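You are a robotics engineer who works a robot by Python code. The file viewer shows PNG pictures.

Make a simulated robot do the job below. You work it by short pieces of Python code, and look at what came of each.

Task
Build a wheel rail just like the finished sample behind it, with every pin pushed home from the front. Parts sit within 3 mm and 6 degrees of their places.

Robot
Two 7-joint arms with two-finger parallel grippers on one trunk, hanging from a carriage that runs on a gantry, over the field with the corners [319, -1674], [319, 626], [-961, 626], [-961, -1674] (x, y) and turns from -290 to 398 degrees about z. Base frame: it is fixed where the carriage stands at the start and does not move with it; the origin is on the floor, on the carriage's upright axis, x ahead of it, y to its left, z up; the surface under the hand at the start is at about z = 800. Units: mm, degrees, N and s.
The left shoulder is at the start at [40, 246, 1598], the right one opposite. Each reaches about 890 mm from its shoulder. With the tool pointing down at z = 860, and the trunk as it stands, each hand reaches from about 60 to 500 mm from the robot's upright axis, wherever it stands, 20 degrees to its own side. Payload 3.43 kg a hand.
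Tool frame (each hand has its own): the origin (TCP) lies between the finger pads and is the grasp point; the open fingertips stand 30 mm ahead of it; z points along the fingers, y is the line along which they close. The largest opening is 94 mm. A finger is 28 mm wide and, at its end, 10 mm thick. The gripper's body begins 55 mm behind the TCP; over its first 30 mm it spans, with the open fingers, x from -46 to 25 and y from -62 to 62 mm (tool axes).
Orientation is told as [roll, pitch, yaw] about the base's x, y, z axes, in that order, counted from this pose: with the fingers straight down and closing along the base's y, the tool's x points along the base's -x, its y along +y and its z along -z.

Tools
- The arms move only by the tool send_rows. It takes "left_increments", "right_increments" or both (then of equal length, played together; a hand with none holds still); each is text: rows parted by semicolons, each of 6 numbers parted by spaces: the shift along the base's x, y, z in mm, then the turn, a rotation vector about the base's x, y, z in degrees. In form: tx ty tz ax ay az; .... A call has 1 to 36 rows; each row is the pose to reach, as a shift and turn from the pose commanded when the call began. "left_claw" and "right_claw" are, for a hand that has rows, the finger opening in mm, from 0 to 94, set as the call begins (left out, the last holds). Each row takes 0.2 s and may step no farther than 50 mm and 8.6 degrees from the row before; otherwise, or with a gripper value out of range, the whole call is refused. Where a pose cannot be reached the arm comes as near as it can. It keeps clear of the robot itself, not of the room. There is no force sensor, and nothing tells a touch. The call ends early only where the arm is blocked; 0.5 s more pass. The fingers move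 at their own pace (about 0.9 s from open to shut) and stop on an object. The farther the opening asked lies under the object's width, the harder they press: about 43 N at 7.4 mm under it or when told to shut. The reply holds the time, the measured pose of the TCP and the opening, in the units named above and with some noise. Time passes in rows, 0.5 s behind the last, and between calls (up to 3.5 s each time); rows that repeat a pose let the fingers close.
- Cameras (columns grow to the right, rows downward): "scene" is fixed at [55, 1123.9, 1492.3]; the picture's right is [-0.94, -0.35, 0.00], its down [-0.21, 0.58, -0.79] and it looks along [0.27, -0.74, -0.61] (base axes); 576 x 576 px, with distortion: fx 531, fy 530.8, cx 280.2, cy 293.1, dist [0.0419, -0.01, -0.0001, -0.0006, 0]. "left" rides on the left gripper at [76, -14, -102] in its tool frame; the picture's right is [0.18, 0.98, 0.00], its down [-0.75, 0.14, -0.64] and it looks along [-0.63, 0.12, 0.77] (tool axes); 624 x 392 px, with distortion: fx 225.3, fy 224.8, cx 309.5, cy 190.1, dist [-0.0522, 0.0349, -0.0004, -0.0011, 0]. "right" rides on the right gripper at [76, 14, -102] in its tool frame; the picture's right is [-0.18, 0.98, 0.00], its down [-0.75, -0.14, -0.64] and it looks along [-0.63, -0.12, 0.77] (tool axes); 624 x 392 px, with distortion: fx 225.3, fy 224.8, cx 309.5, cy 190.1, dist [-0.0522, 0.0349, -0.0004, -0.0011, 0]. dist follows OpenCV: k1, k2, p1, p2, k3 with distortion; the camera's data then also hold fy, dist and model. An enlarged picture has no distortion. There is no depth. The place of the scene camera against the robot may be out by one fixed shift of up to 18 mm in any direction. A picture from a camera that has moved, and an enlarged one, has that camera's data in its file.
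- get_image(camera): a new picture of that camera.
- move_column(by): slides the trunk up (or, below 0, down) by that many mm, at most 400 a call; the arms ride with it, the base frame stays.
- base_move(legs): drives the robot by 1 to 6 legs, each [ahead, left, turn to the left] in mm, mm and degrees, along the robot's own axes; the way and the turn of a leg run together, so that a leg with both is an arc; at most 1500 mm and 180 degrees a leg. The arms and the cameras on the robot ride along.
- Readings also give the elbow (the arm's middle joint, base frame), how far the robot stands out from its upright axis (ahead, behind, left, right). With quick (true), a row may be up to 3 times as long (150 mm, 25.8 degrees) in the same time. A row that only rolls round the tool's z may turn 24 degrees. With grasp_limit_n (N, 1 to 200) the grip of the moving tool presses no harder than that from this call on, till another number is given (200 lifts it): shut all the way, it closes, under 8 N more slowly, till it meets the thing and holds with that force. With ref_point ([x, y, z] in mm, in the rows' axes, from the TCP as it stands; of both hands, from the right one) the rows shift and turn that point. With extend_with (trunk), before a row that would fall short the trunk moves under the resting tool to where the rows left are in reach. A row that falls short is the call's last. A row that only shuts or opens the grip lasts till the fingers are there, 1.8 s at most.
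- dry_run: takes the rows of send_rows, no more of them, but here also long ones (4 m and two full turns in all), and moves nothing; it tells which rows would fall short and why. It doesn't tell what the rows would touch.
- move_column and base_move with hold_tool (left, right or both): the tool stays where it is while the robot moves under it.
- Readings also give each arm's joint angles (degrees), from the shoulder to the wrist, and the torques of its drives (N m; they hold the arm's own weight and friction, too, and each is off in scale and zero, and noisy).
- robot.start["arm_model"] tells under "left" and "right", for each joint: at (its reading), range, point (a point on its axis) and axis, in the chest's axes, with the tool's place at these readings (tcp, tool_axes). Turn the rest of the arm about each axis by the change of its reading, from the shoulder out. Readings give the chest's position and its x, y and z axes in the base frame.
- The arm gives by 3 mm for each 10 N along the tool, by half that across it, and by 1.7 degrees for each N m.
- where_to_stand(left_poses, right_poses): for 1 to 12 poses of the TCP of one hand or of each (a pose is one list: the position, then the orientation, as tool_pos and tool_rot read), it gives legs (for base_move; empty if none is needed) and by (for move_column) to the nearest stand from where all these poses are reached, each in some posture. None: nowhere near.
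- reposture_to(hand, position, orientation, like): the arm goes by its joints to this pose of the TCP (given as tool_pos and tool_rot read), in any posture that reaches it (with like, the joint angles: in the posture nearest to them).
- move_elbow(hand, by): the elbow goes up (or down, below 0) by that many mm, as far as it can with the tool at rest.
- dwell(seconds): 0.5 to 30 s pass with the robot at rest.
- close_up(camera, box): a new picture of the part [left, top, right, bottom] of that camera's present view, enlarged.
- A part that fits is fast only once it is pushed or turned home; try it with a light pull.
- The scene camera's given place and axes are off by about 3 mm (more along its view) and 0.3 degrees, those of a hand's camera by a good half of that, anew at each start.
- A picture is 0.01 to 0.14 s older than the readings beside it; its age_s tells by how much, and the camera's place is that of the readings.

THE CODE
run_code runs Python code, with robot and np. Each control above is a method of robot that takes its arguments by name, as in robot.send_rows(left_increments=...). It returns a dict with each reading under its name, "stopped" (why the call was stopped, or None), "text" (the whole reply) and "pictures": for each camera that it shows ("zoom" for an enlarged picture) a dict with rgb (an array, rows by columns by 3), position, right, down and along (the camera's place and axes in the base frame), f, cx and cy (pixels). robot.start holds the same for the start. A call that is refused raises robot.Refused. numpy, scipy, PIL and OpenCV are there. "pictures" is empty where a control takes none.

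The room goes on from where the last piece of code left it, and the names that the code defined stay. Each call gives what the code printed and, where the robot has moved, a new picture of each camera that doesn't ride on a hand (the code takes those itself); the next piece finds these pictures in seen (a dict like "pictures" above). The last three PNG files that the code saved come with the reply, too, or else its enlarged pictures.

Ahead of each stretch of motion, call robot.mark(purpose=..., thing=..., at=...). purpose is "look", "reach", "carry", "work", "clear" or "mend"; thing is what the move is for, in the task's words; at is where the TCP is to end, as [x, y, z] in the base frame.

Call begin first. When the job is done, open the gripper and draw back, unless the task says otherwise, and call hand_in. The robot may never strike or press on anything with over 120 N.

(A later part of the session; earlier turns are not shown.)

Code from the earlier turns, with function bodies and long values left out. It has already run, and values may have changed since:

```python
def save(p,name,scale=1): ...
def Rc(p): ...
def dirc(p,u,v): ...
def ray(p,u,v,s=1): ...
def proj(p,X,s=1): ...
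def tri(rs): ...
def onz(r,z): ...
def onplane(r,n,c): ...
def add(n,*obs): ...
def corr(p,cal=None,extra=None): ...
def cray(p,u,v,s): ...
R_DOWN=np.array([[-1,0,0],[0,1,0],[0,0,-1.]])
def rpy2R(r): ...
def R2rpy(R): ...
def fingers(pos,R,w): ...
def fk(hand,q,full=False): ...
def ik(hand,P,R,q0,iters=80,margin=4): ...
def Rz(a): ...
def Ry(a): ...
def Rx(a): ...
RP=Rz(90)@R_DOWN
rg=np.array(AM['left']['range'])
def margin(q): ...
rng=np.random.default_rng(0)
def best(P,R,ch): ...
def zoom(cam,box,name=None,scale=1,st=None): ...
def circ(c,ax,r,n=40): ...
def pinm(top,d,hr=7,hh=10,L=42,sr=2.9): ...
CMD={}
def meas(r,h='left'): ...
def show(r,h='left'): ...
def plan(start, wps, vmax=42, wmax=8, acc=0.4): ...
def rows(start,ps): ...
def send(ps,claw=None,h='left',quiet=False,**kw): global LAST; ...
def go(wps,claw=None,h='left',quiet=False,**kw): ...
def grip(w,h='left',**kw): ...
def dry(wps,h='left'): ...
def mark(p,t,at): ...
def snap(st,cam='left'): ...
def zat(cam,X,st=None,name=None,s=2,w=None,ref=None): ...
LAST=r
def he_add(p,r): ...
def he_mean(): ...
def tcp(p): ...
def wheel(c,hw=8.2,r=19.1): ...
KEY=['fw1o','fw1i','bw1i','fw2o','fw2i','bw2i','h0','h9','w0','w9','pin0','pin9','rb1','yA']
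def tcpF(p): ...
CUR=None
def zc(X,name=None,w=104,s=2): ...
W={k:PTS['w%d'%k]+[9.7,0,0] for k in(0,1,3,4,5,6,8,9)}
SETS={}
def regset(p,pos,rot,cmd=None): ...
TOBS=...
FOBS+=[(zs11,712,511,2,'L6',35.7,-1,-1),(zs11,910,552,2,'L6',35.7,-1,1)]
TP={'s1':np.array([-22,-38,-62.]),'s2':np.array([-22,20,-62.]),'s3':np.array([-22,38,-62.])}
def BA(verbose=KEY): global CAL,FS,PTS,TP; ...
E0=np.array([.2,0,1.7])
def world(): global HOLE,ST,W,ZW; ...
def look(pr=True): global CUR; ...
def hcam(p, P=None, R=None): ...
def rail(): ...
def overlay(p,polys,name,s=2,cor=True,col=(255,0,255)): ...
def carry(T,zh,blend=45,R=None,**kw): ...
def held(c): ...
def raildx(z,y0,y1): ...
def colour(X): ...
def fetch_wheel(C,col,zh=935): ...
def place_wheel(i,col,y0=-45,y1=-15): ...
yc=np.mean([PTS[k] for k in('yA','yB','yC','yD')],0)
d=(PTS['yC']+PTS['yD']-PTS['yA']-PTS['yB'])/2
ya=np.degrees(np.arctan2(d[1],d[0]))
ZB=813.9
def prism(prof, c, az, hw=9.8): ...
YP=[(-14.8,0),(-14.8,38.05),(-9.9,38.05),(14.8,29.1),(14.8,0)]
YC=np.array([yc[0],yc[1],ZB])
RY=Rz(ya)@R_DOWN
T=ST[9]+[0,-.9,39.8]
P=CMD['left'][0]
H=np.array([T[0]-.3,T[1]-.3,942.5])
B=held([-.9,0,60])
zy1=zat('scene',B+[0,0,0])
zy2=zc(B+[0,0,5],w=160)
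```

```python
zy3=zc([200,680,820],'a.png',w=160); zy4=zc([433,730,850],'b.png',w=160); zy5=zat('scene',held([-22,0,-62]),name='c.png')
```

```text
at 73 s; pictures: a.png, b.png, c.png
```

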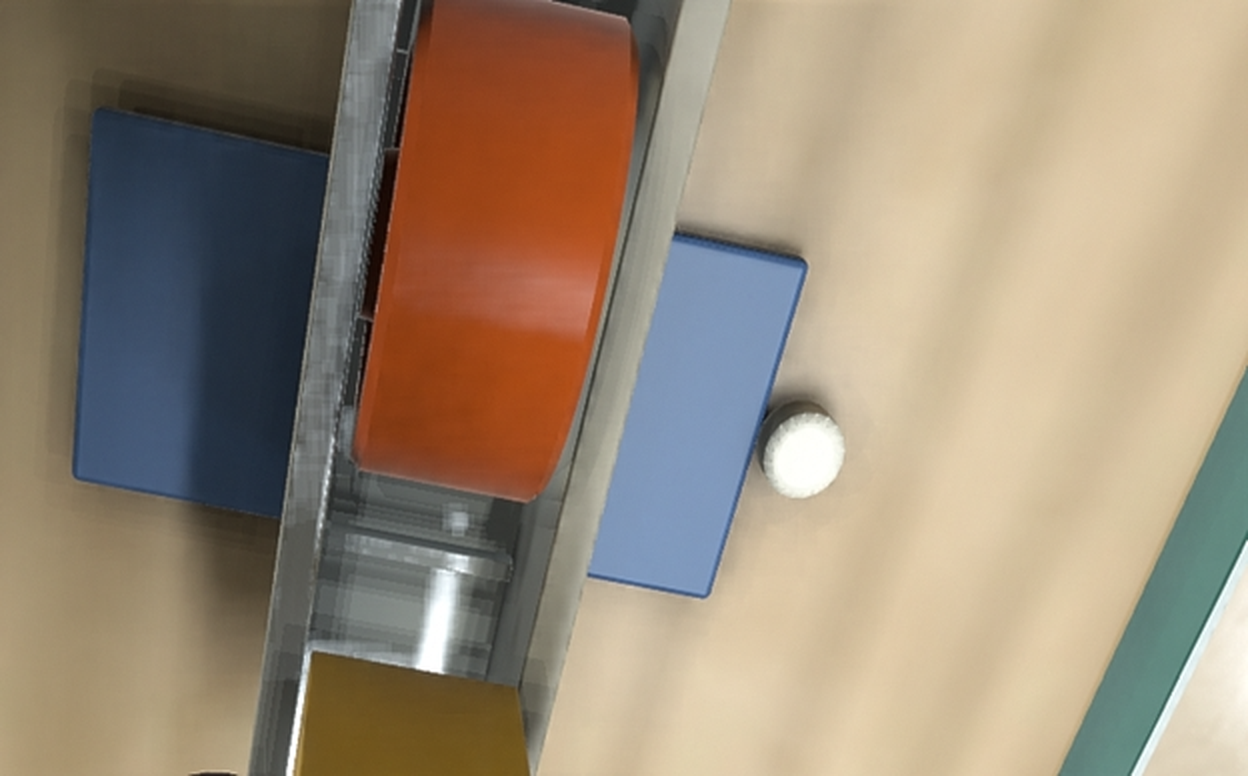

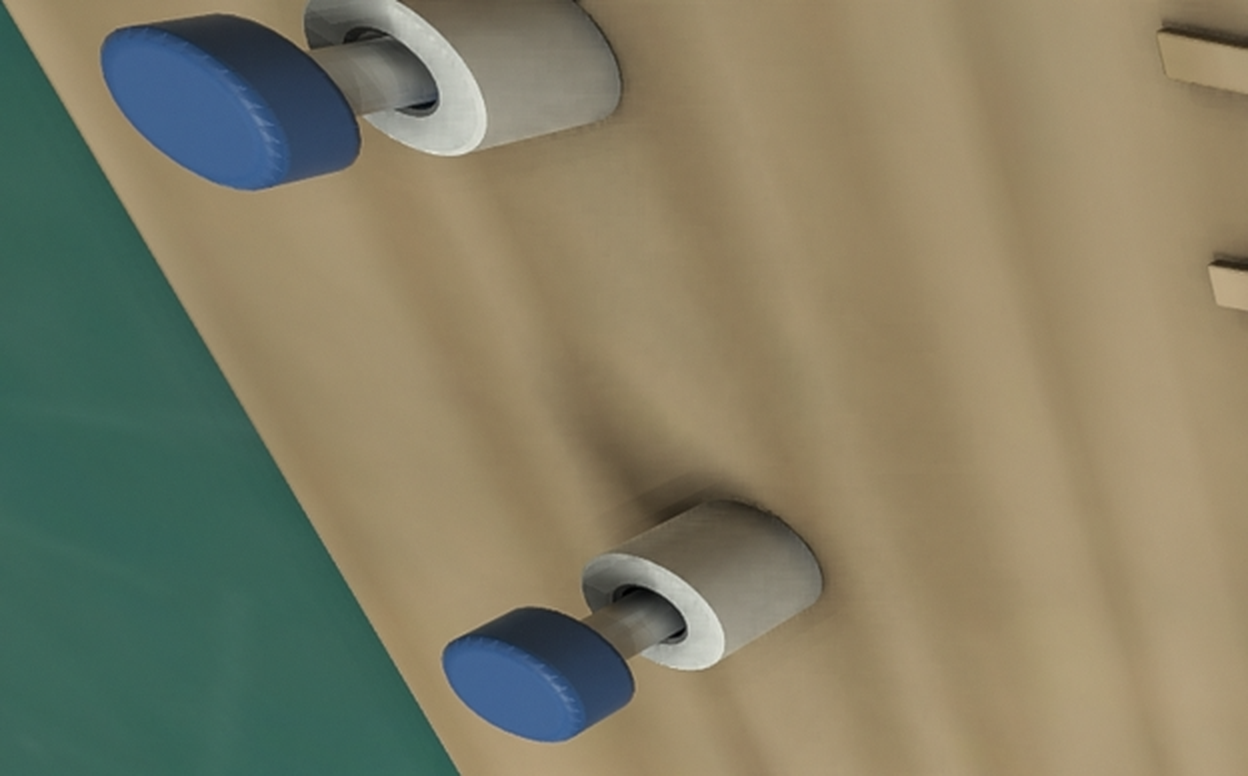

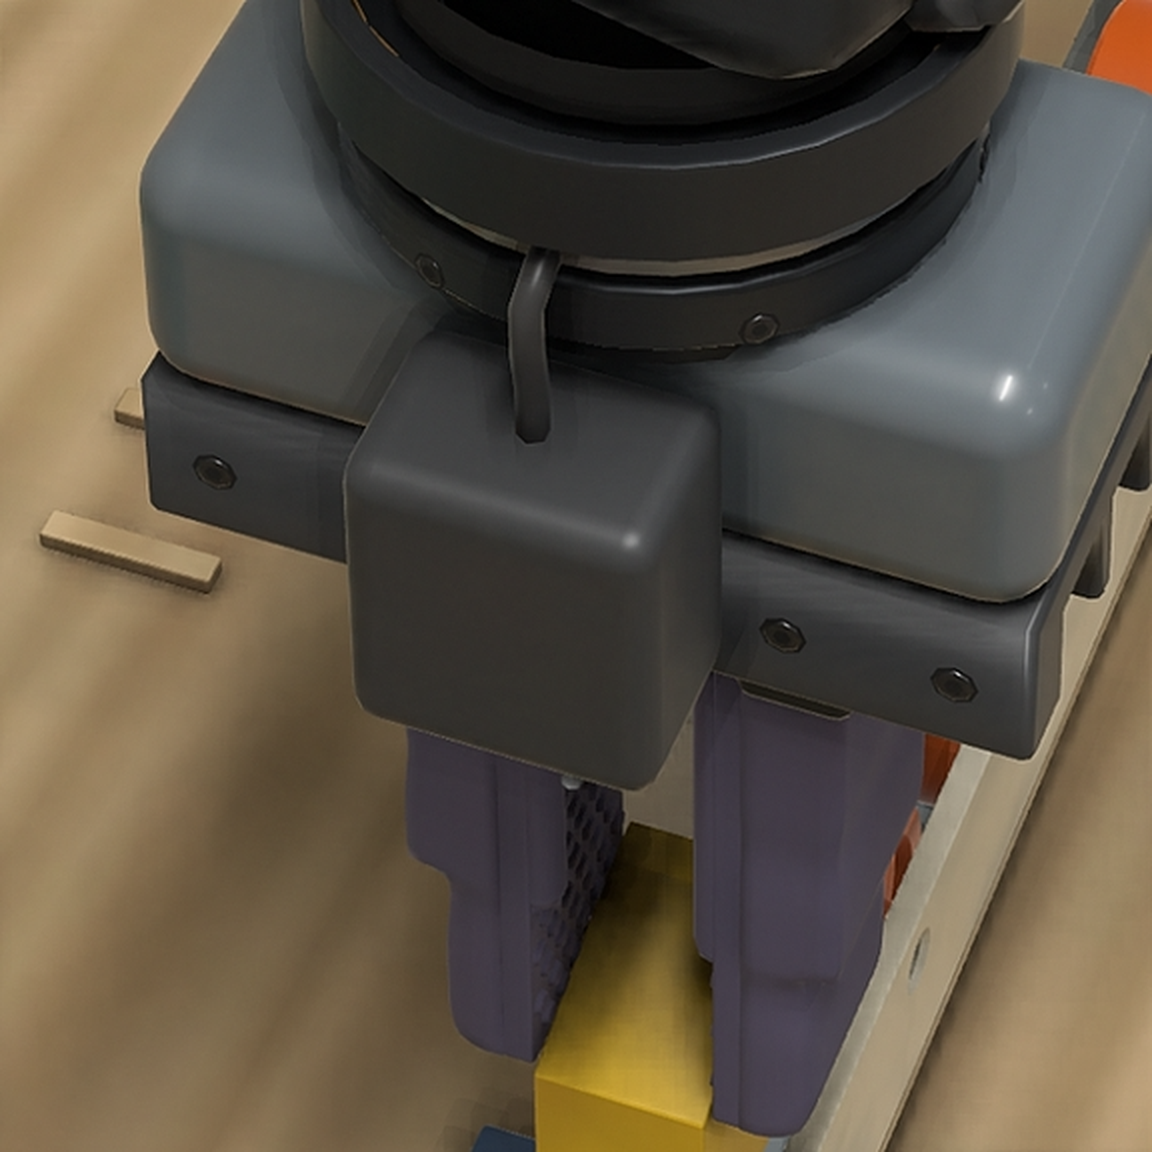

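```python
add('peg2',(zy3,804,455,2),(zy1,1026,846,2)); add('pin8',(zy4,187,108,2)); add('pin9',(zy4,508,688,2))
TOBS+=[('s1',zy5,213,471,2,'L19'),('s2',zy5,782,636,2,'L19'),('s3',zy5,954,684,2,'L19'),('yl',zy1,619,517,2,'L19'),('yl',zy2,707,682,2,'L19'),('yh',zy1,548,215,2,'L19'),('yh',zy2,538,398,2,'L19')]
TP['yl']=np.array([-15.7,9.8,31]); TP['yh']=np.array([14,-9.8,22.])
FOBS+=[(zy5,531,1063,2,'L19',19.1,-1,-1),(zy5,714,1122,2,'L19',19.1,-1,1)]
BA(KEY+['peg2','pin8','fw']); world()
```

```text
{'scene': array([-10.62,   4.11,   0.17,   0.39,  -0.27,  -0.17]), 'left': array([-0.22,  0.09,  4.37, -0.17, -0.02,  0.15]), 'right': array([ 0.26, -0.96,  1.21, -0.16, -0.16, -0.18])} cost 63.9 FS [13.43  0.97 29.94] {'s1': array([-23.93, -40.03, -64.05]), 's2': array([-24.01,  21.24, -64.17]), 's3': array([-23.74,  39.02, -64.11]), 'yl': array([-14.8 ,   9.85,  29.13]), 'yh': array([14.59, -9.85, 20.4 ])}
L0 [ 246.98  304.4  1125.3 ] [-0.07 -0.05 -0.11] cam-true [ 0.26 -0.85  0.25] read-true [ 0.02  0.   -0.9 ] true-cmd None
L1 [ 174.94  479.18 1125.19] [-0.05 -0.06  0.04] cam-true [-0.5   0.37  0.  ] read-true [ 0.36 -0.78 -0.99] true-cmd None
L2 [ 347.1   203.07 1092.5 ] [ 0.01 -0.2  89.98] cam-true [-0.5   0.67 -0.5 ] read-true [-0.   -0.27  0.4 ] true-cmd [0.1  0.37 2.5 ]
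L3 [347.39 202.77 944.36] [ 0.03 -0.14 89.88] cam-true [ 0.27  0.46 -0.74] read-true [-0.69  0.53  0.34] true-cmd [0.39 0.07 2.36]
L6 [349.22 202.67 871.84] [ 0.07 -0.22 89.95] cam-true [ 1.06 -0.65  0.75] read-true [-0.62 -0.17  0.16] true-cmd [ 0.42 -0.25  1.15]
L19 [224.31 706.72 944.07] [-0.06 -0.12 89.76] cam-true [-0.15  0.74  0.96] read-true [0.49 0.08 0.13] true-cmd [0.66 0.98 1.57]
F None  [('lL3', [-0.18, 0.07]), ('lL3', [-0.01, 0.04]), ('lL0', [-0.1, -0.07]), ('lL0', [-0.25, 0.26]), ('lL0', [0.42, 0.07]), ('lL0', [-0.13, -0.39]), ('sL3', [-0.16, 0.14]), ('sL3', [0.16, 0.24]), ('sL0', [0.22, -0.11]), ('sL6', [0.01, -0.0]), ('sL6', [-0.06, -0.01]), ('sL19', [0.32, 0.2]), ('sL19', [-0.13, -0.1])]
T None  [('s1L3', [0.0, -0.04]), ('s2L3', [0.0, -0.04]), ('s3L3', [0.08, 0.05]), ('s1L6', [-0.11, 0.02]), ('s2L6', [0.05, 0.06]), ('s3L6', [0.03, -0.05]), ('s1L19', [0.04, 0.01]), ('s2L19', [-0.02, -0.01]), ('s3L19', [-0.04, -0.0]), ('ylL19', [-0.01, -0.0]), ('ylL19', [0.01, -0.0]), ('yhL19', [-0.08, -0.01]), ('yhL19', [0.03, -0.0])]
peg2 [176.52 682.09 820.42] [0.47 0.5  0.52] [('L0', [-0.1, -0.05]), ('S', [0.08, -0.05]), ('L1', [0.24, -0.17]), ('L19', [-0.15, 0.07]), ('S', [0.02, -0.09])]
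fw1o [209.5  251.61 880.42] [0.32 0.34 0.48] [('L0', [0.09, 0.09]), ('S', [0.08, 0.13]), ('L1', [-0.13, 0.01]), ('L2', [0.08, -0.05]), ('L3', [0.06, -0.03])]
fw1i [213.06 251.62 880.46] [0.32 0.33 0.48] [('L0', [0.03, 0.02]), ('S', [0.15, 0.05]), ('L1', [-0.0, -0.04]), ('L2', [-0.08, 0.0]), ('L3', [0.02, -0.08])]
bw1i [234.81 251.59 880.34] [0.32 0.33 0.48] [('L0', [0.04, 0.13]), ('S', [0.08, 0.03]), ('L1', [-0.25, -0.1]), ('L2', [0.12, -0.0]), ('L3', [-0.02, 0.09])]
fw2o [209.81 731.96 880.43] [0.49 0.56 0.48] [('L0', [-0.05, 0.19]), ('S', [0.19, 0.05]), ('L1', [0.07, -0.12])]
fw2i [213.47 732.02 880.36] [0.49 0.56 0.48] [('L0', [0.07, -0.0]), ('S', [-0.02, -0.07]), ('L1', [-0.04, 0.06])]
bw2i [235.17 731.68 880.51] [0.49 0.56 0.48] [('L0', [-0.09, 0.02]), ('S', [0.07, 0.16]), ('L1', [-0.02, -0.02])]
pin0 [434.34 203.18 856.23] [0.37 0.37 0.53] [('L0', [-0.01, 0.18]), ('S', [-0.07, -0.1]), ('R0', [0.08, 0.08]), ('L2', [-0.14, -0.03]), ('L3', [0.16, -0.1]), ('L6', [0.08, -0.0])]
yA [372.64 303.04 851.8 ] [0.34 0.36 0.57] [('L0', [-0.3, -0.11]), ('S', [-0.14, 0.24]), ('R0', [0.1, 0.03])]
w0 [339.45 203.37 833.78] [0.41 0.41 0.53] [('S', [-0.18, -0.31]), ('L0', [0.05, -0.09])]
w9 [339.42 762.45 833.81] [0.55 0.6  0.52] [('S', [-0.15, -0.06]), ('L0', [0.0, -0.23])]
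pin8 [434.23 699.7  856.21] [0.53 0.54 0.52] [('L0', [0.17, 0.19]), ('S', [-0.02, 0.06]), ('L19', [0.02, -0.07])]
pin9 [434.15 761.49 856.24] [0.58 0.6  0.53] [('L0', [-0.07, 0.28]), ('S', [0.11, 0.12]), ('L19', [0.02, -0.02])]
rb1 [463.2  511.21 813.65] [0.48 0.51 0.6 ] [('S', [0.06, -0.34]), ('R0', [0.09, 0.04])]
h0 [209.58 274.95 872.35] [0.38 0.45 0.54] [('L1', [-0.06, 0.01]), ('S', [-0.03, 0.14])]
h9 [209.7  707.98 872.36] [0.49 0.55 0.53] [('L1', [-0.09, 0.1]), ('S', [0.07, 0.08])]
fw [404.25 206.07 833.87] [0.38 0.4  0.58] [('L6', [-0.02, 0.0]), ('S', [0.06, 0.03])]
at 73 s; pictures: none, as the robot has not moved
```

```python
print(ST[9]); P=CMD['left'][0]; mark('carry','yellow ramp block',[224.3,707.8,911.5])
go([(P+[0,1.0,-2],RP,1,5),(P+[0,1.0,-32.8],RP,0,10)])
if LAST['left_tool_pos'][2]<914.5:
    mark('clear','yellow ramp block',[224.3,707.8,911.5]); grip(36,quiet=True)
look(); B=ST[9]-[0,0,20.2]
overlay(zat('scene',B+[0,0,25]),prism(YP,B,90),'a.png',2)
overlay(zc(B+[0,0,25],w=160),prism(YP,B,90)+rail(),'b.png',2)
```

```text
[224.3  707.98 872.36]
t=74.5 left P=[223.7 706.5 912.3] rot=[-0.1, 0.0, 89.9] w=19.1 q=[-1.0, 2.6, 37.7, 92.2, 42.5, -94.0, 9.6] chest=[-72.8, 174.0, 1451.5] stopped=None | err=[ 0.05 -0.24  2.6 ] [-0.  -0.1 -0.1]
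L20 TCP [223.61 706.91 911.85] rpy [-0.12 -0.02 89.85] minus cmd [-0.03  0.17  2.15] [ 0.02 -0.12 -0.15] w 36.2
at 75 s; pictures: scene, a.png, b.png
```

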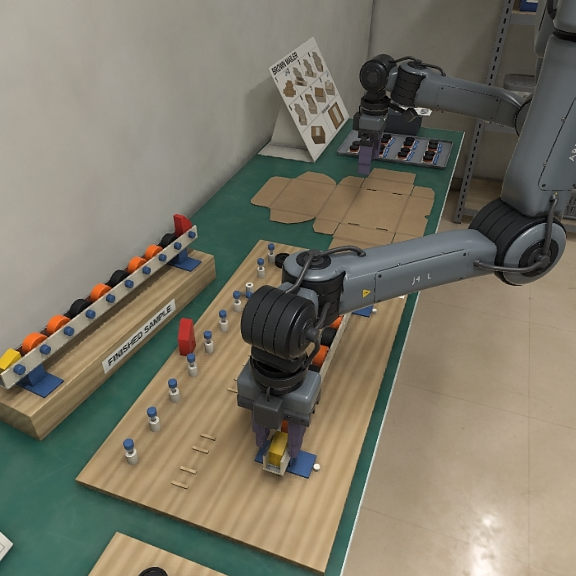

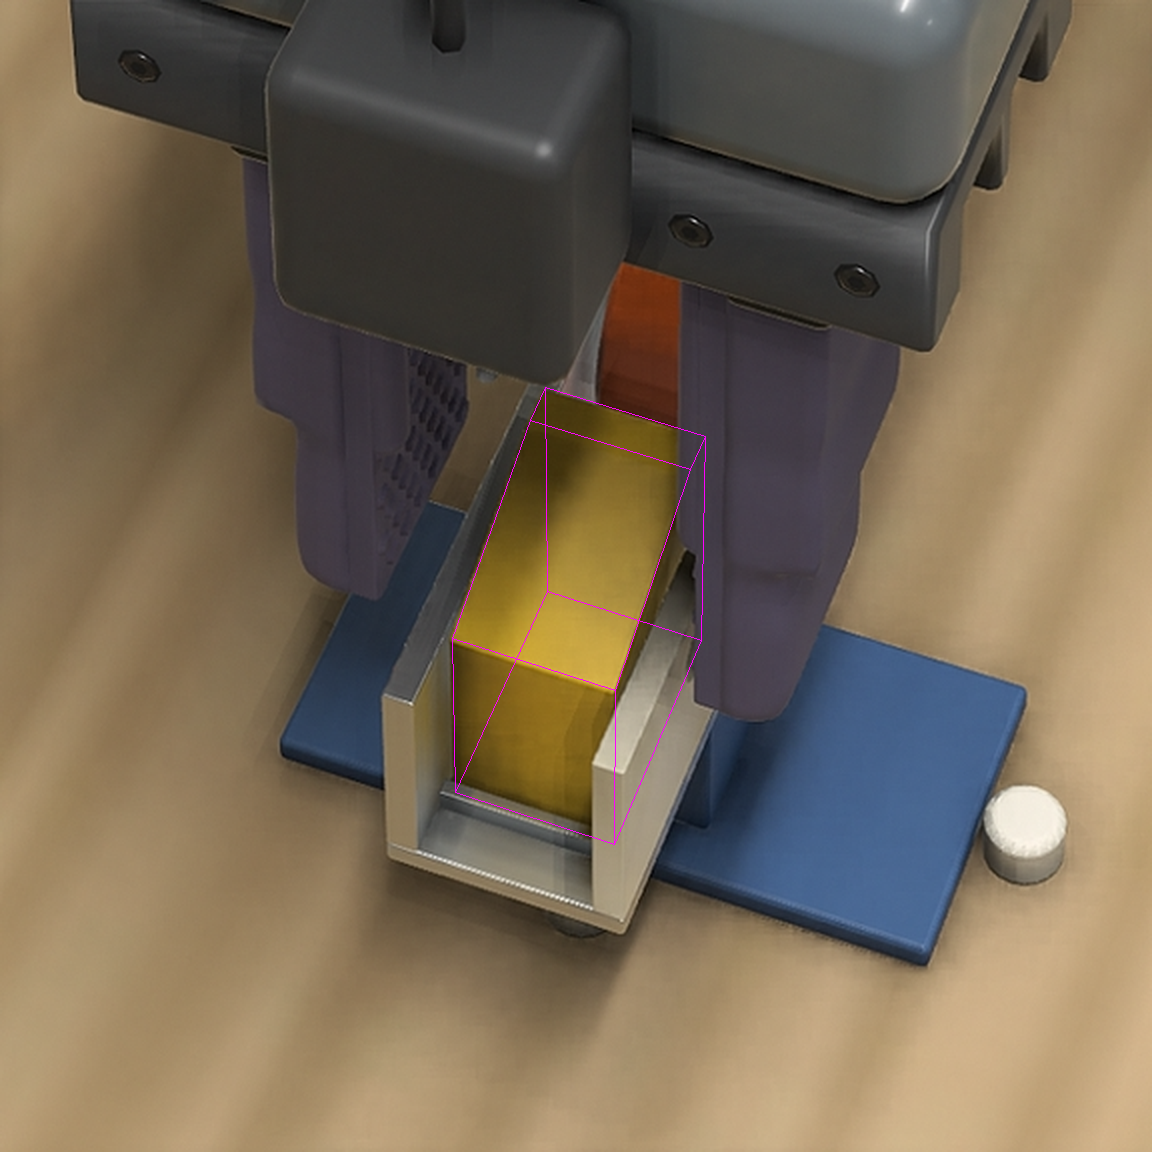

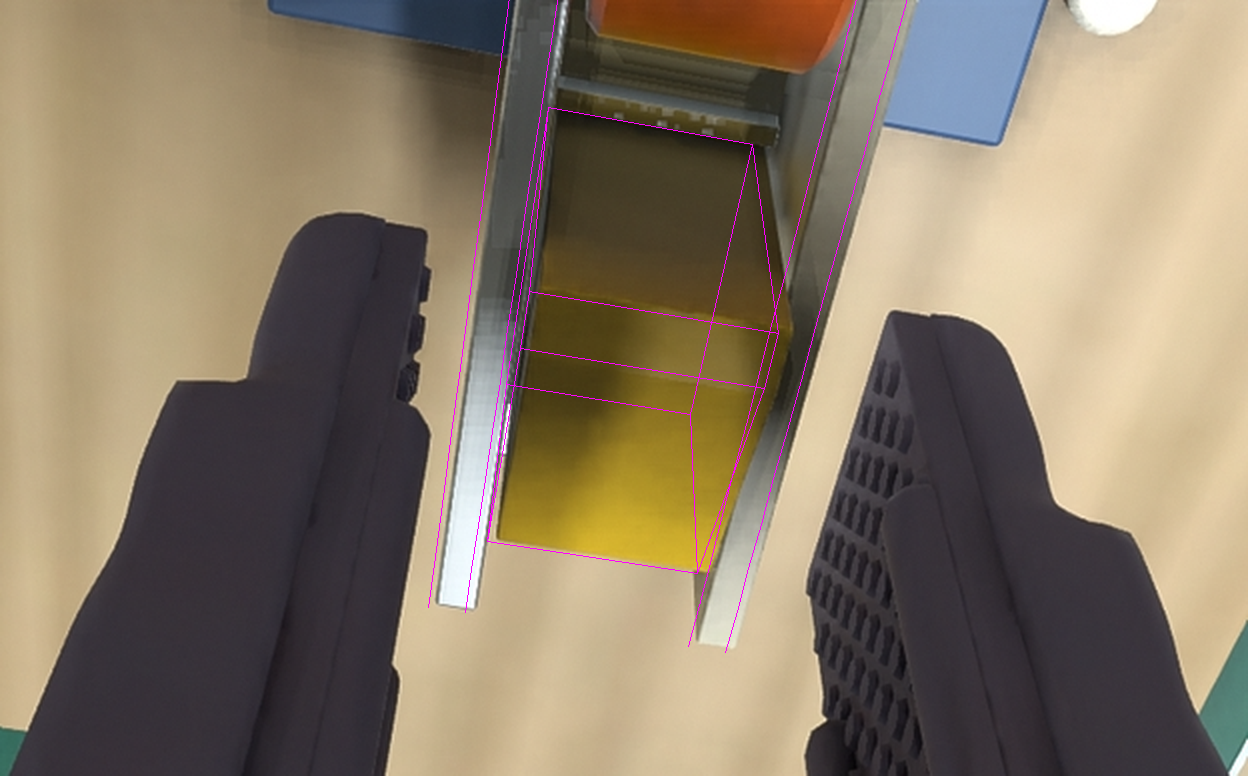

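```python
ZB=813.7; CW=np.array([PTS['fw'][0],PTS['fw'][1],823.8]); R1=Ry(-45)@R_DOWN
a_,b_=3,-5.7; OFFW=np.array([-b_,0,30-a_])   # wheel centre in the tool frame
P1=CW-R1@OFFW
W0=np.array([349.1,203.3,834.0]); ch=np.array(LAST['chest position'])
print(P1)
def sols(P,R,n=60):
    out=[]
    for k in range(n):
        q0=rng.uniform(rg[:,0]*.6,rg[:,1]*.8); q,e=ik('left',P-ch,R,q0,iters=60,margin=0)
        if e==0: out.append(q)
    return np.array(out)
s=sols(P1,R1); print(s[np.argsort(s[:,2])][::4].round(0))
for psi in(-10,0,10):
    R2=Rx(psi)@R1@Rz(180); P2=W0-R2@OFFW; s=sols(P2,R2); print(psi,P2); print(s[np.argsort(s[:,2])][::4].round(0))
P=CMD['left'][0]
dry([([P[0],P[1],945],None,12),([P1[0],P1[1]+10,945],R1,35),(P1+[0,0,25],R1,5),(P1,R1,0,14)])
```

```text
[389.18 206.07 846.92]
[[  65.   -2. -142.   74.  -26.  -56.  167.]
 [  34.   17.  -99.   74.   25.  -57.   77.]
 [  26.   16.  -88.   73.   31.  -52.   62.]
 [   9.    8.  -61.   72.   37.  -40.   32.]
 [   0.   -0.  -44.   73.   35.  -32.   14.]
 [ -10.  -23.  -10.   74.   23.  -18.  -20.]
 [ -10.  -23.  -10.   74.   23.  -18.  -20.]
 [ -10.  -23.  -10.   74.   23.  -18.  -20.]]
-10 [325.98 205.92 848.83]
[[  61.    7. -142.   86.    3.  -65.  -33.]
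 [  30.   22. -103.   83.   37.  -52. -103.]
 [  26.   22.  -98.   83.   38.  -50. -109.]
 [  18.   21.  -87.   83.   38.  -46. -119.]
 [  12.   20.  -79.   83.   38.  -42. -126.]
 [  -1.   14.  -59.   84.   34.  -34. -144.]
 [ -16.   -4.  -29.   85.   23.  -24. -172.]
 [ -21.  -18.  -14.   86.   13.  -20.  172.]
 [ -22.  -22.   -9.   86.   11.  -19.  167.]
 [ -22.  -23.   -8.   86.   10.  -19.  166.]]
0 [325.98 203.3  849.06]
[[  66.   -8. -147.   81.  -40.  -61.    7.]
 [  43.   16. -119.   83.   26.  -67.  -86.]
 [  19.   17.  -90.   79.   46.  -53. -130.]
 [  12.   15.  -79.   79.   47.  -48. -141.]
 [  -6.    4.  -50.   80.   42.  -32. -167.]
 [  -8.    1.  -46.   80.   41.  -30. -171.]
 [  -9.    0.  -45.   81.   40.  -29. -172.]
 [ -17.  -11.  -28.   82.   32.  -21.  172.]
 [ -17.  -13.  -26.   82.   31.  -20.  171.]
 [ -20.  -20.  -17.   83.   25.  -17.  162.]]
10 [325.98 200.68 848.83]
[[  62.  -12. -143.   73.  -55.  -60.    8.]
 [  40.   13. -116.   79.   29.  -74.  -98.]
 [  10.    8.  -76.   73.   58.  -48. -158.]
 [   4.    5.  -68.   73.   57.  -42. -166.]
 [   1.    3.  -61.   73.   56.  -38. -171.]
 [ -15.  -15.  -29.   77.   42.  -17.  162.]
 [ -16.  -18.  -26.   77.   40.  -15.  159.]
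 [ -16.  -18.  -25.   77.   39.  -14.  158.]
 [ -18.  -23.  -19.   78.   35.  -11.  153.]
 [ -18.  -23.  -19.   78.   35.  -11.  152.]
 [ -18.  -23.  -19.   78.   35.  -11.  152.]]
every row is in reach
at 75 s; pictures: scene
```

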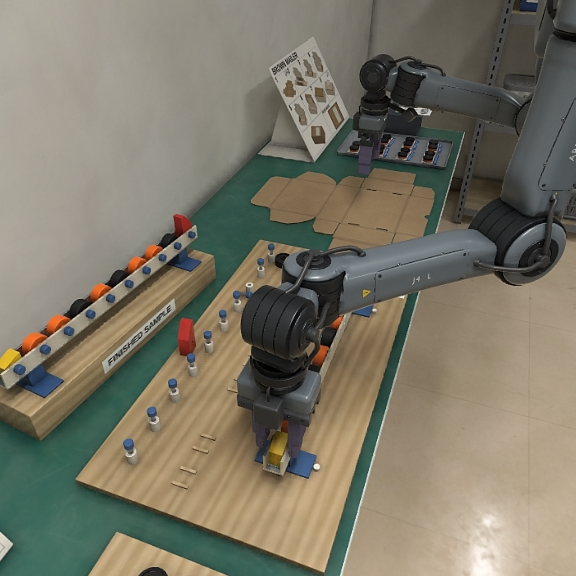

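```python
E0=np.array([.3,.1,1.8]); mark('mend','fallen black wheel',P1); P=CMD['left'][0]
go([([P[0],P[1],945],None,12),([P1[0],P1[1]+10,945],R1,35),(P1-E0+[0,0,25],R1,5),(P1-E0+[0,0,.5],R1,0,12)],claw=52); look()
def wheelA(c,ax,hw=8.2,r=19.1): return [circ(np.array(c)+s*hw*np.array(ax),ax,r) for s in(-1,1)]
S=SETS[CUR['set']]
overlay(zat('scene',CW+[0,0,10]),wheelA(CW,[0,0,1.])+fingers(S['P'],S['R'],52),'a.png',2)
overlay(zc(CW,w=200),wheelA(CW,[0,0,1.]),'b.png',2)
```

```text
t=79.7 left P=[388.9 205.9 849.7] rot=[0.2, -44.8, 0.0] w=52.4 q=[-4.1, -6.4, -34.1, 73.5, 33.0, -27.3, 3.2] chest=[-71.5, 173.8, 1451.4] stopped=None | err=[ 0.02 -0.07  4.08] [0.14 0.2  0.14]
L21 TCP [388.82 205.47 849.06] rpy [  0.21 -44.84  -0.05] minus cmd [-0.06 -0.5   3.43] [0.15 0.16 0.09] w 52.4
at 80 s; pictures: scene, a.png, b.png
```

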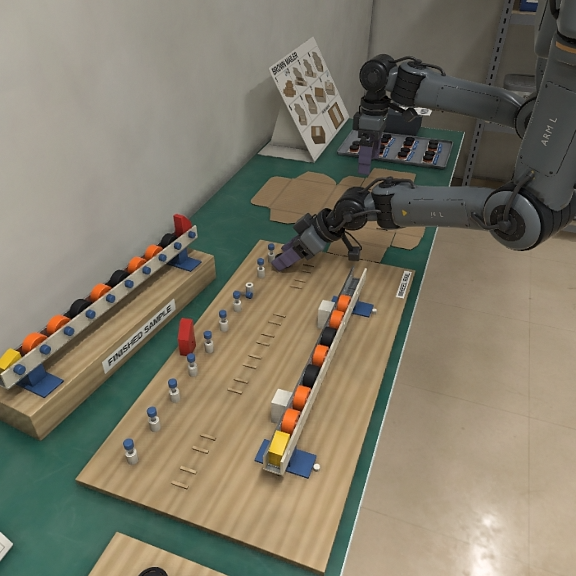

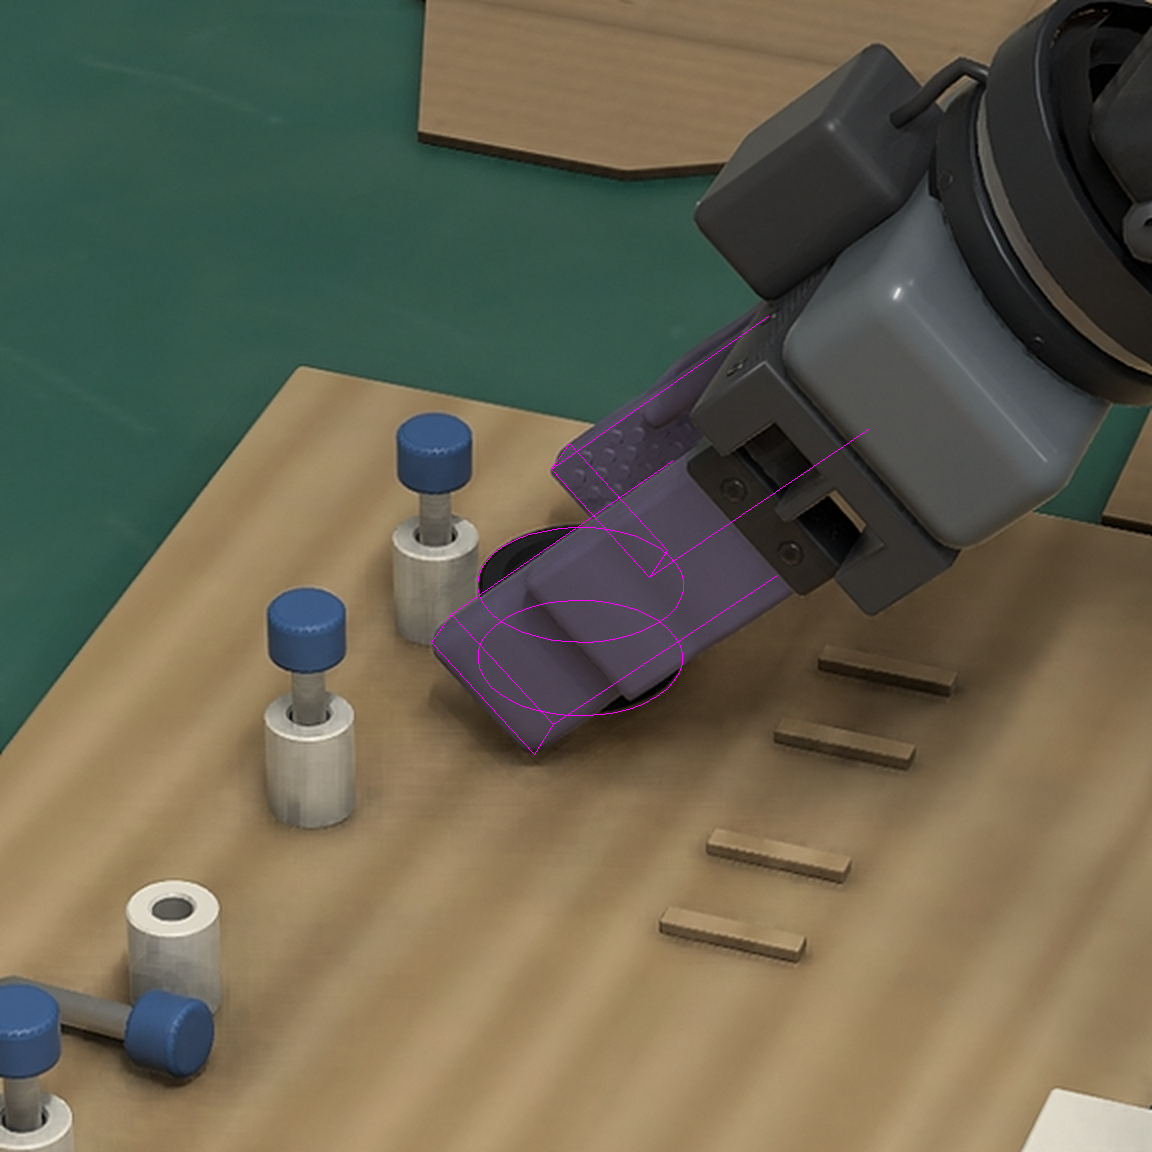

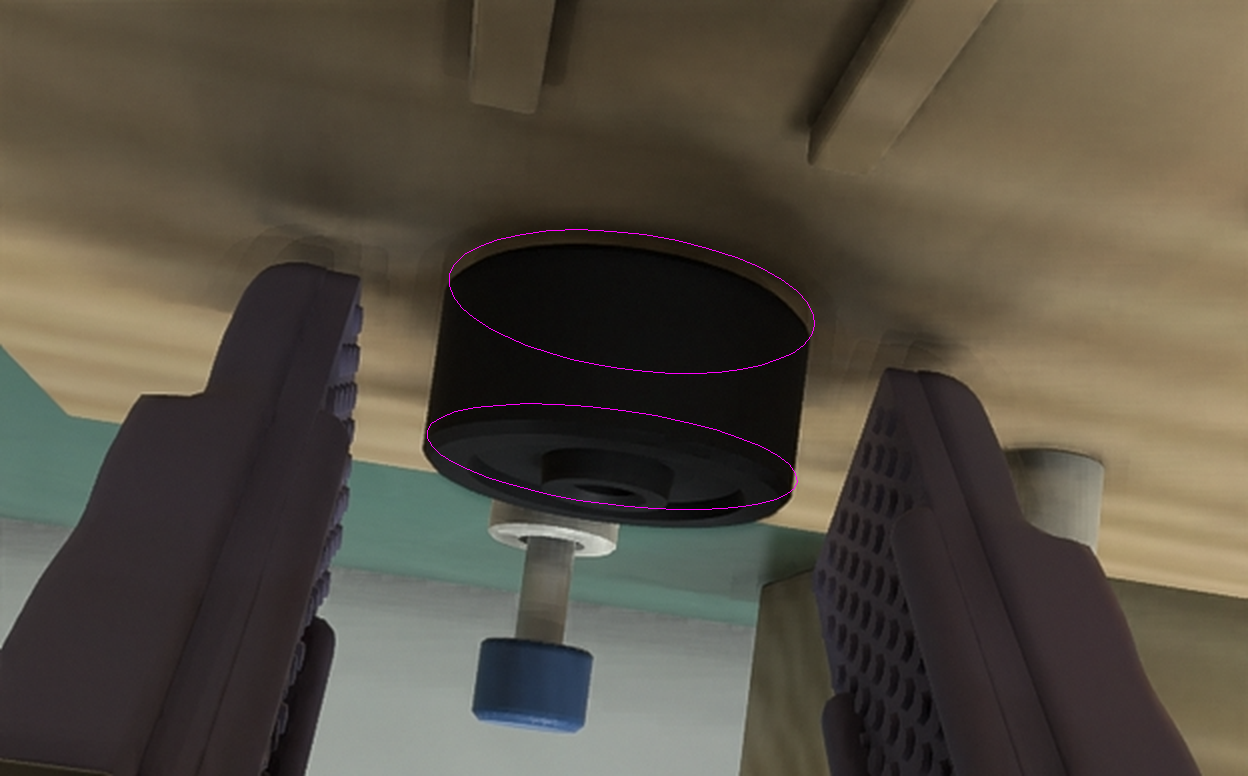

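```python
z=zc(CW,w=200); add('fw',(z,603,490,2)); add('pin0',(z,529,719,2))
grip(0,grasp_limit_n=30)
BA(['fw','pin0','h0','h9']); world()
S=SETS['L21']; OFFW=S['Rt'].T@(np.array([PTS['fw'][0],PTS['fw'][1],PTS['fw'][2]-10.05])-S['Pt']); OFFW[1]=0; print(OFFW)
W0=PTS['w0']+[9.7,0,0]
R2=Rx(-5)@R1@Rz(180); P2=W0-R2@OFFW; P=CMD['left'][0]; print(P2)
wps=[(P+[-4,0,35],R1,15),(P+[-30,0,52],R1@Rz(60),15),(P2+[12,0,48],Rx(-3)@R1@Rz(120),15),(P2+[0,0,28],R2,8),(P2-E0+[0,0,7],R2,0,12)]
print(len(plan(CMD['left'],wps))); dry(wps)
```

```text
t=80.8 left P=[388.6 206.  849.5] rot=[0.2, -44.8, 0.0] w=36.6 q=[-4.1, -6.4, -34.1, 73.5, 33.0, -27.3, 3.2] chest=[-71.6, 173.8, 1451.4] stopped=None | err=[-0.28  0.03  3.88] [0.14 0.2  0.14]
{'scene': array([-10.46,   4.11,   0.53,   0.4 ,  -0.27,  -0.15]), 'left': array([-0.17,  0.11,  4.35, -0.18, -0.03,  0.14]), 'right': array([ 0.3 , -0.89,  1.08, -0.17, -0.16, -0.18])} cost 66.8 FS [13.42  0.96 29.87] {'s1': array([-23.97, -39.95, -64.15]), 's2': array([-24.05,  21.29, -64.25]), 's3': array([-23.78,  39.05, -64.18]), 'yl': array([-14.78,   9.85,  29.06]), 'yh': array([14.59, -9.84, 20.34])}
L0 [ 246.96  304.38 1125.4 ] [-0.06 -0.06 -0.11] cam-true [ 0.28 -0.83  0.14] read-true [ 0.04  0.02 -1.  ] true-cmd None
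L1 [ 174.98  479.17 1125.26] [-0.04 -0.07  0.04] cam-true [-0.55  0.38 -0.07] read-true [ 0.32 -0.77 -1.06] true-cmd None
L2 [ 347.07  203.08 1092.59] [ 0.01 -0.2  89.98] cam-true [-0.46  0.66 -0.59] read-true [ 0.03 -0.28  0.31] true-cmd [0.07 0.38 2.59]
L3 [347.36 202.79 944.54] [ 0.02 -0.15 89.88] cam-true [ 0.29  0.44 -0.92] read-true [-0.66  0.51  0.16] true-cmd [0.36 0.09 2.54]
L6 [349.23 202.62 872.02] [ 0.06 -0.22 89.96] cam-true [ 1.05 -0.6   0.57] read-true [-0.63 -0.12 -0.02] true-cmd [ 0.43 -0.31  1.33]
L19 [224.36 706.55 944.21] [-0.06 -0.12 89.76] cam-true [-0.2   0.91  0.82] read-true [ 0.44  0.25 -0.01] true-cmd [0.71 0.81 1.71]
L21 [388.8  205.66 848.24] [  0.22 -44.83  -0.07] cam-true [-0.06 -0.62  0.17] read-true [0.1  0.24 1.46] true-cmd [-0.08 -0.32  2.62]
F None  [('lL3', [-0.19, 0.08]), ('lL3', [-0.02, 0.05]), ('lL0', [-0.11, -0.06]), ('lL0', [-0.25, 0.26]), ('lL0', [0.42, 0.09]), ('lL0', [-0.12, -0.39]), ('sL3', [-0.18, 0.18]), ('sL3', [0.15, 0.28]), ('sL0', [0.18, -0.14]), ('sL6', [0.0, 0.03]), ('sL6', [-0.07, 0.01]), ('sL19', [0.32, 0.22]), ('sL19', [-0.13, -0.09])]
T None  [('s1L3', [0.0, -0.05]), ('s2L3', [0.0, -0.04]), ('s3L3', [0.07, 0.05]), ('s1L6', [-0.11, 0.03]), ('s2L6', [0.06, 0.06]), ('s3L6', [0.03, -0.05]), ('s1L19', [0.04, 0.01]), ('s2L19', [-0.02, -0.01]), ('s3L19', [-0.04, -0.0]), ('ylL19', [-0.01, -0.0]), ('ylL19', [0.01, -0.0]), ('yhL19', [-0.08, -0.01]), ('yhL19', [0.03, -0.0])]
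pin0 [434.29 203.17 856.59] [0.37 0.32 0.48] [('L0', [-0.03, 0.19]), ('S', [-0.08, -0.12]), ('R0', [0.09, 0.08]), ('L2', [-0.15, -0.03]), ('L3', [0.15, -0.09]), ('L6', [0.09, 0.09]), ('L21', [-0.13, -0.16])]
h0 [209.62 274.95 872.6 ] [0.37 0.44 0.53] [('L1', [-0.06, 0.01]), ('S', [-0.03, 0.14])]
h9 [209.76 707.8  872.6 ] [0.49 0.56 0.51] [('L1', [-0.08, 0.11]), ('S', [0.08, 0.08])]
fw [404.23 205.86 834.15] [0.38 0.33 0.49] [('L6', [-0.02, -0.13]), ('S', [0.11, -0.03]), ('L21', [0.12, 0.05])]
[ 6.08  0.   28.  ]
[325.05 204.72 849.52]
27
every row is in reach
at 81 s; pictures: scene, 181_zoom.png
```

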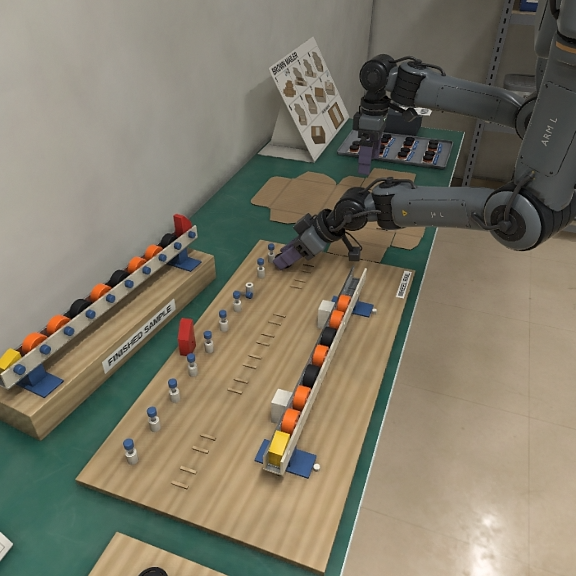

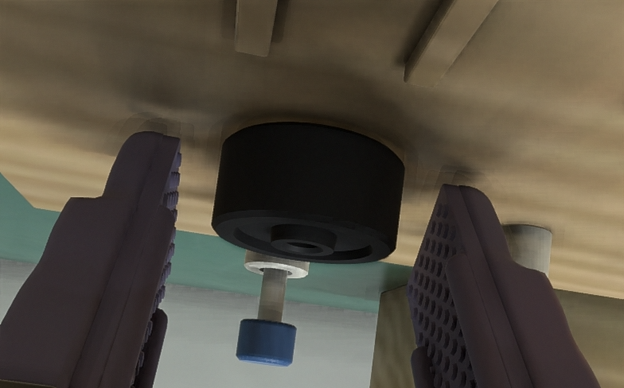

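```python
mark('mend','fallen black wheel',P2)
go(wps); look(); S=SETS[CUR['set']]; C=held(OFFW); print(C,W0)
overlay(zat('scene',W0+[0,0,10]),wheel(C),'a.png',2)
overlay(zc(C,w=200),wheel(C),'b.png',2)
```

```text
t=86.7 left P=[325.7 204.3 856.8] rot=[7.2, 44.8, -174.7] w=36.5 q=[26.0, 20.5, -98.2, 83.8, 41.5, -55.0, -115.5] chest=[-72.8, 174.6, 1450.3] stopped=None | err=[ 0.95 -0.32  2.08] [-0.1  -0.03  0.22]
L22 TCP [325.33 204.48 856.7 ] rpy [   7.14   44.78 -174.79] minus cmd [ 0.58 -0.14  1.98] [-0.06 -0.    0.17] w 36.5
[349.44 203.19 841.26] [349.15 203.37 834.08]
at 87 s; pictures: scene, a.png, b.png
```

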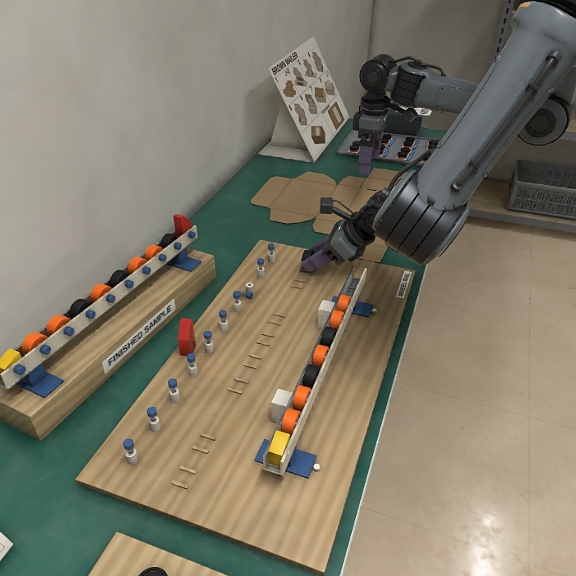

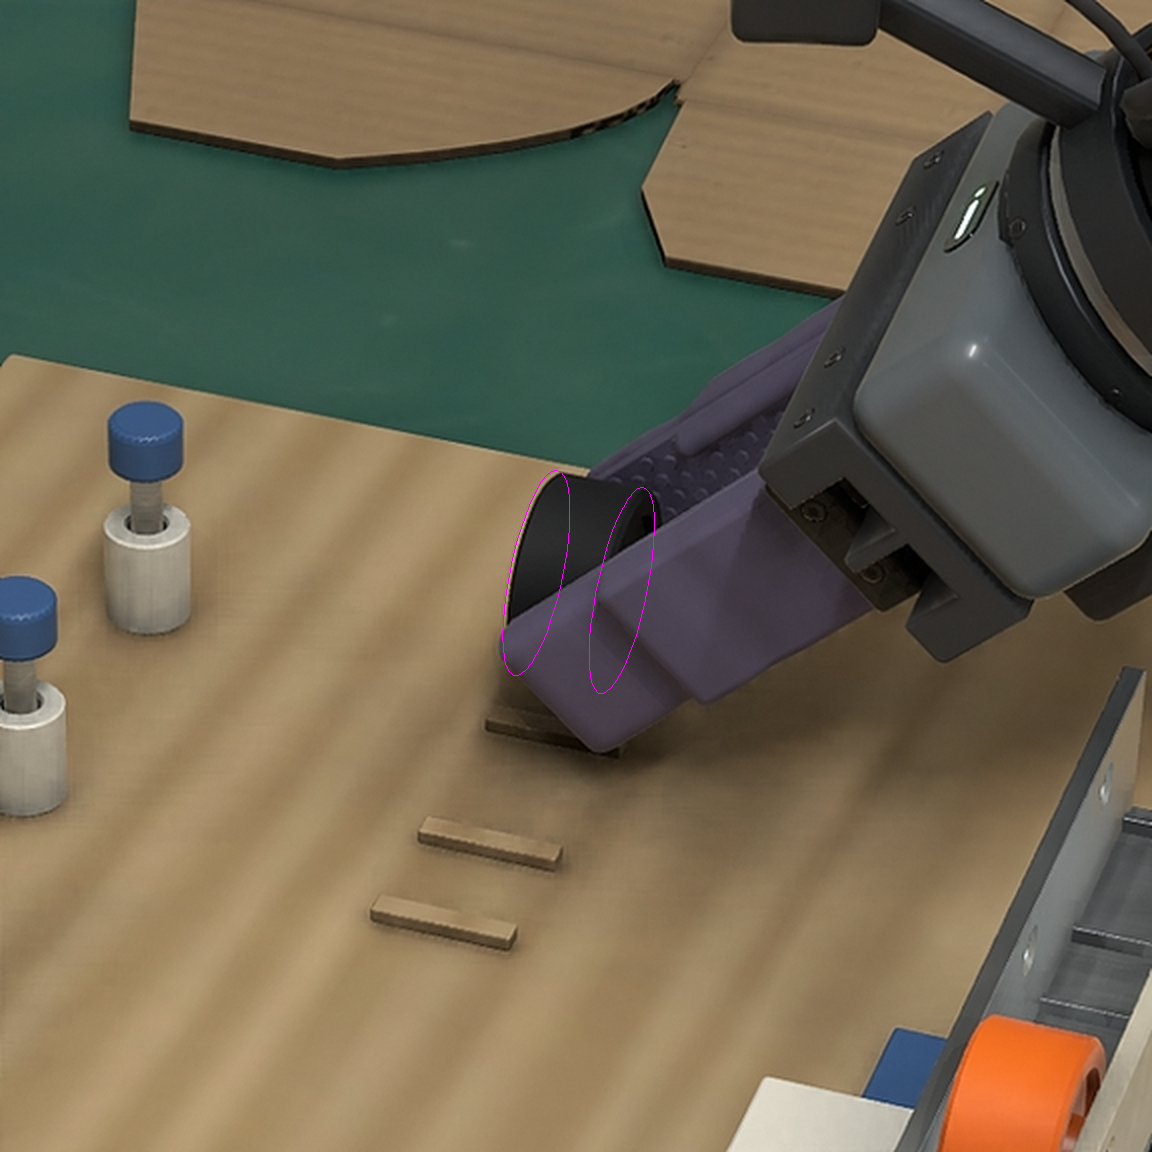

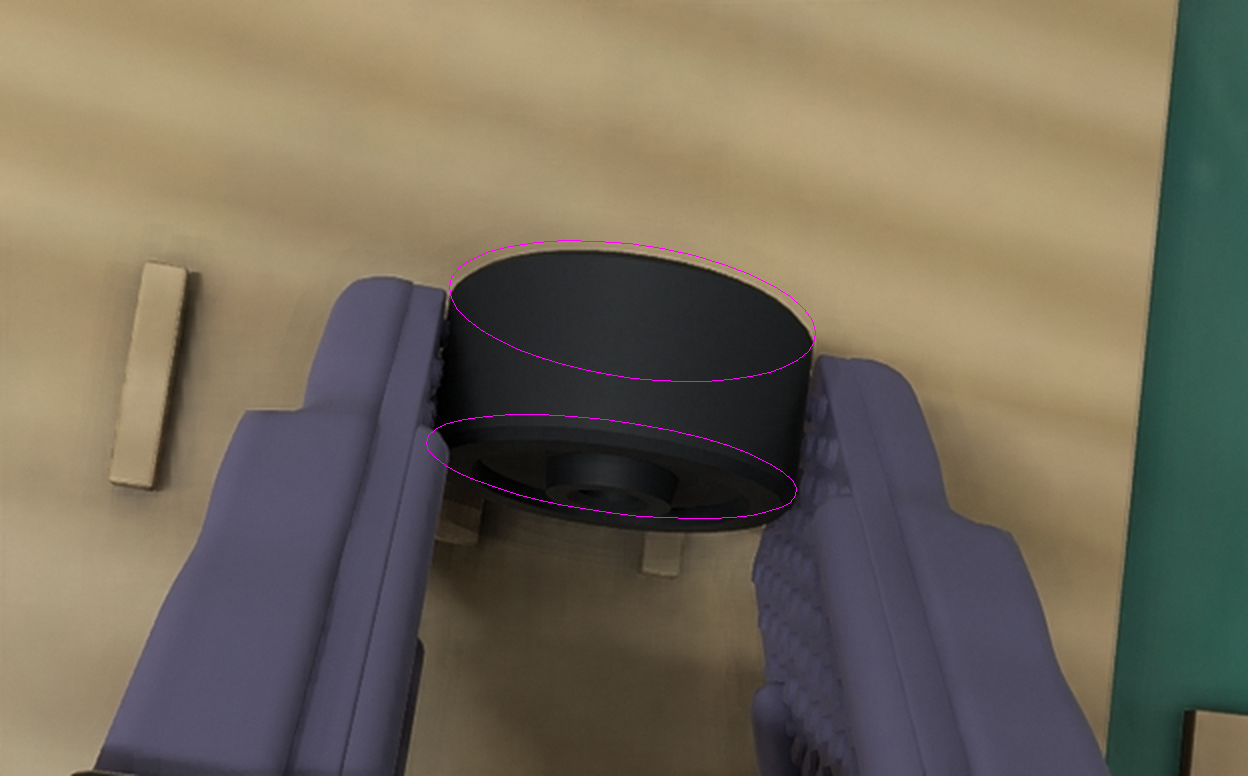

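```python
print(LAST['left_elbow']); P=CMD['left'][0]
go([(P+[.5,.1,-7.2],R2,0,6)]); grip(48)
RM=Rz(-90)@R_DOWN; T=W0+[0,0,40]; P=CMD['left'][0]
wps=[(P+[-4,0,42],R2,15),(T-E0+[0,0,30],RM,8),(T-E0,RM,0,14)]
dry(wps); print(LAST['left_elbow'])
overlay(zat('scene',W0+[0,0,10]),wheel(W0),'a.png',1.5); look(); overlay(zc(W0,w=200),wheel(W0),'b.png',1.5)
```

```text
[109.4, 512.0, 1152.5]
t=87.5 left P=[325.  204.9 850.4] rot=[7.3, 44.8, -174.6] w=36.5 q=[25.5, 20.1, -98.0, 82.4, 40.9, -54.1, -114.7] chest=[-72.8, 174.6, 1450.3] stopped=None | err=[-0.25  0.18  2.88] [-0.17 -0.03  0.25]
t=88.2 left P=[324.9 204.9 850.3] rot=[7.3, 44.8, -174.6] w=47.6 q=[25.5, 20.2, -98.0, 82.4, 40.9, -54.0, -114.7] chest=[-72.8, 174.6, 1450.3] stopped=None | err=[-0.35  0.18  2.78] [-0.17 -0.03  0.25]
every row is in reach
[106.0, 507.9, 1151.8]
L23 TCP [325.04 205.5  849.95] rpy [   7.32   44.81 -174.59] minus cmd [-0.21  0.78  2.44] [-0.19 -0.05  0.24] w 47.6
at 88 s; pictures: scene, a.png, b.png
```

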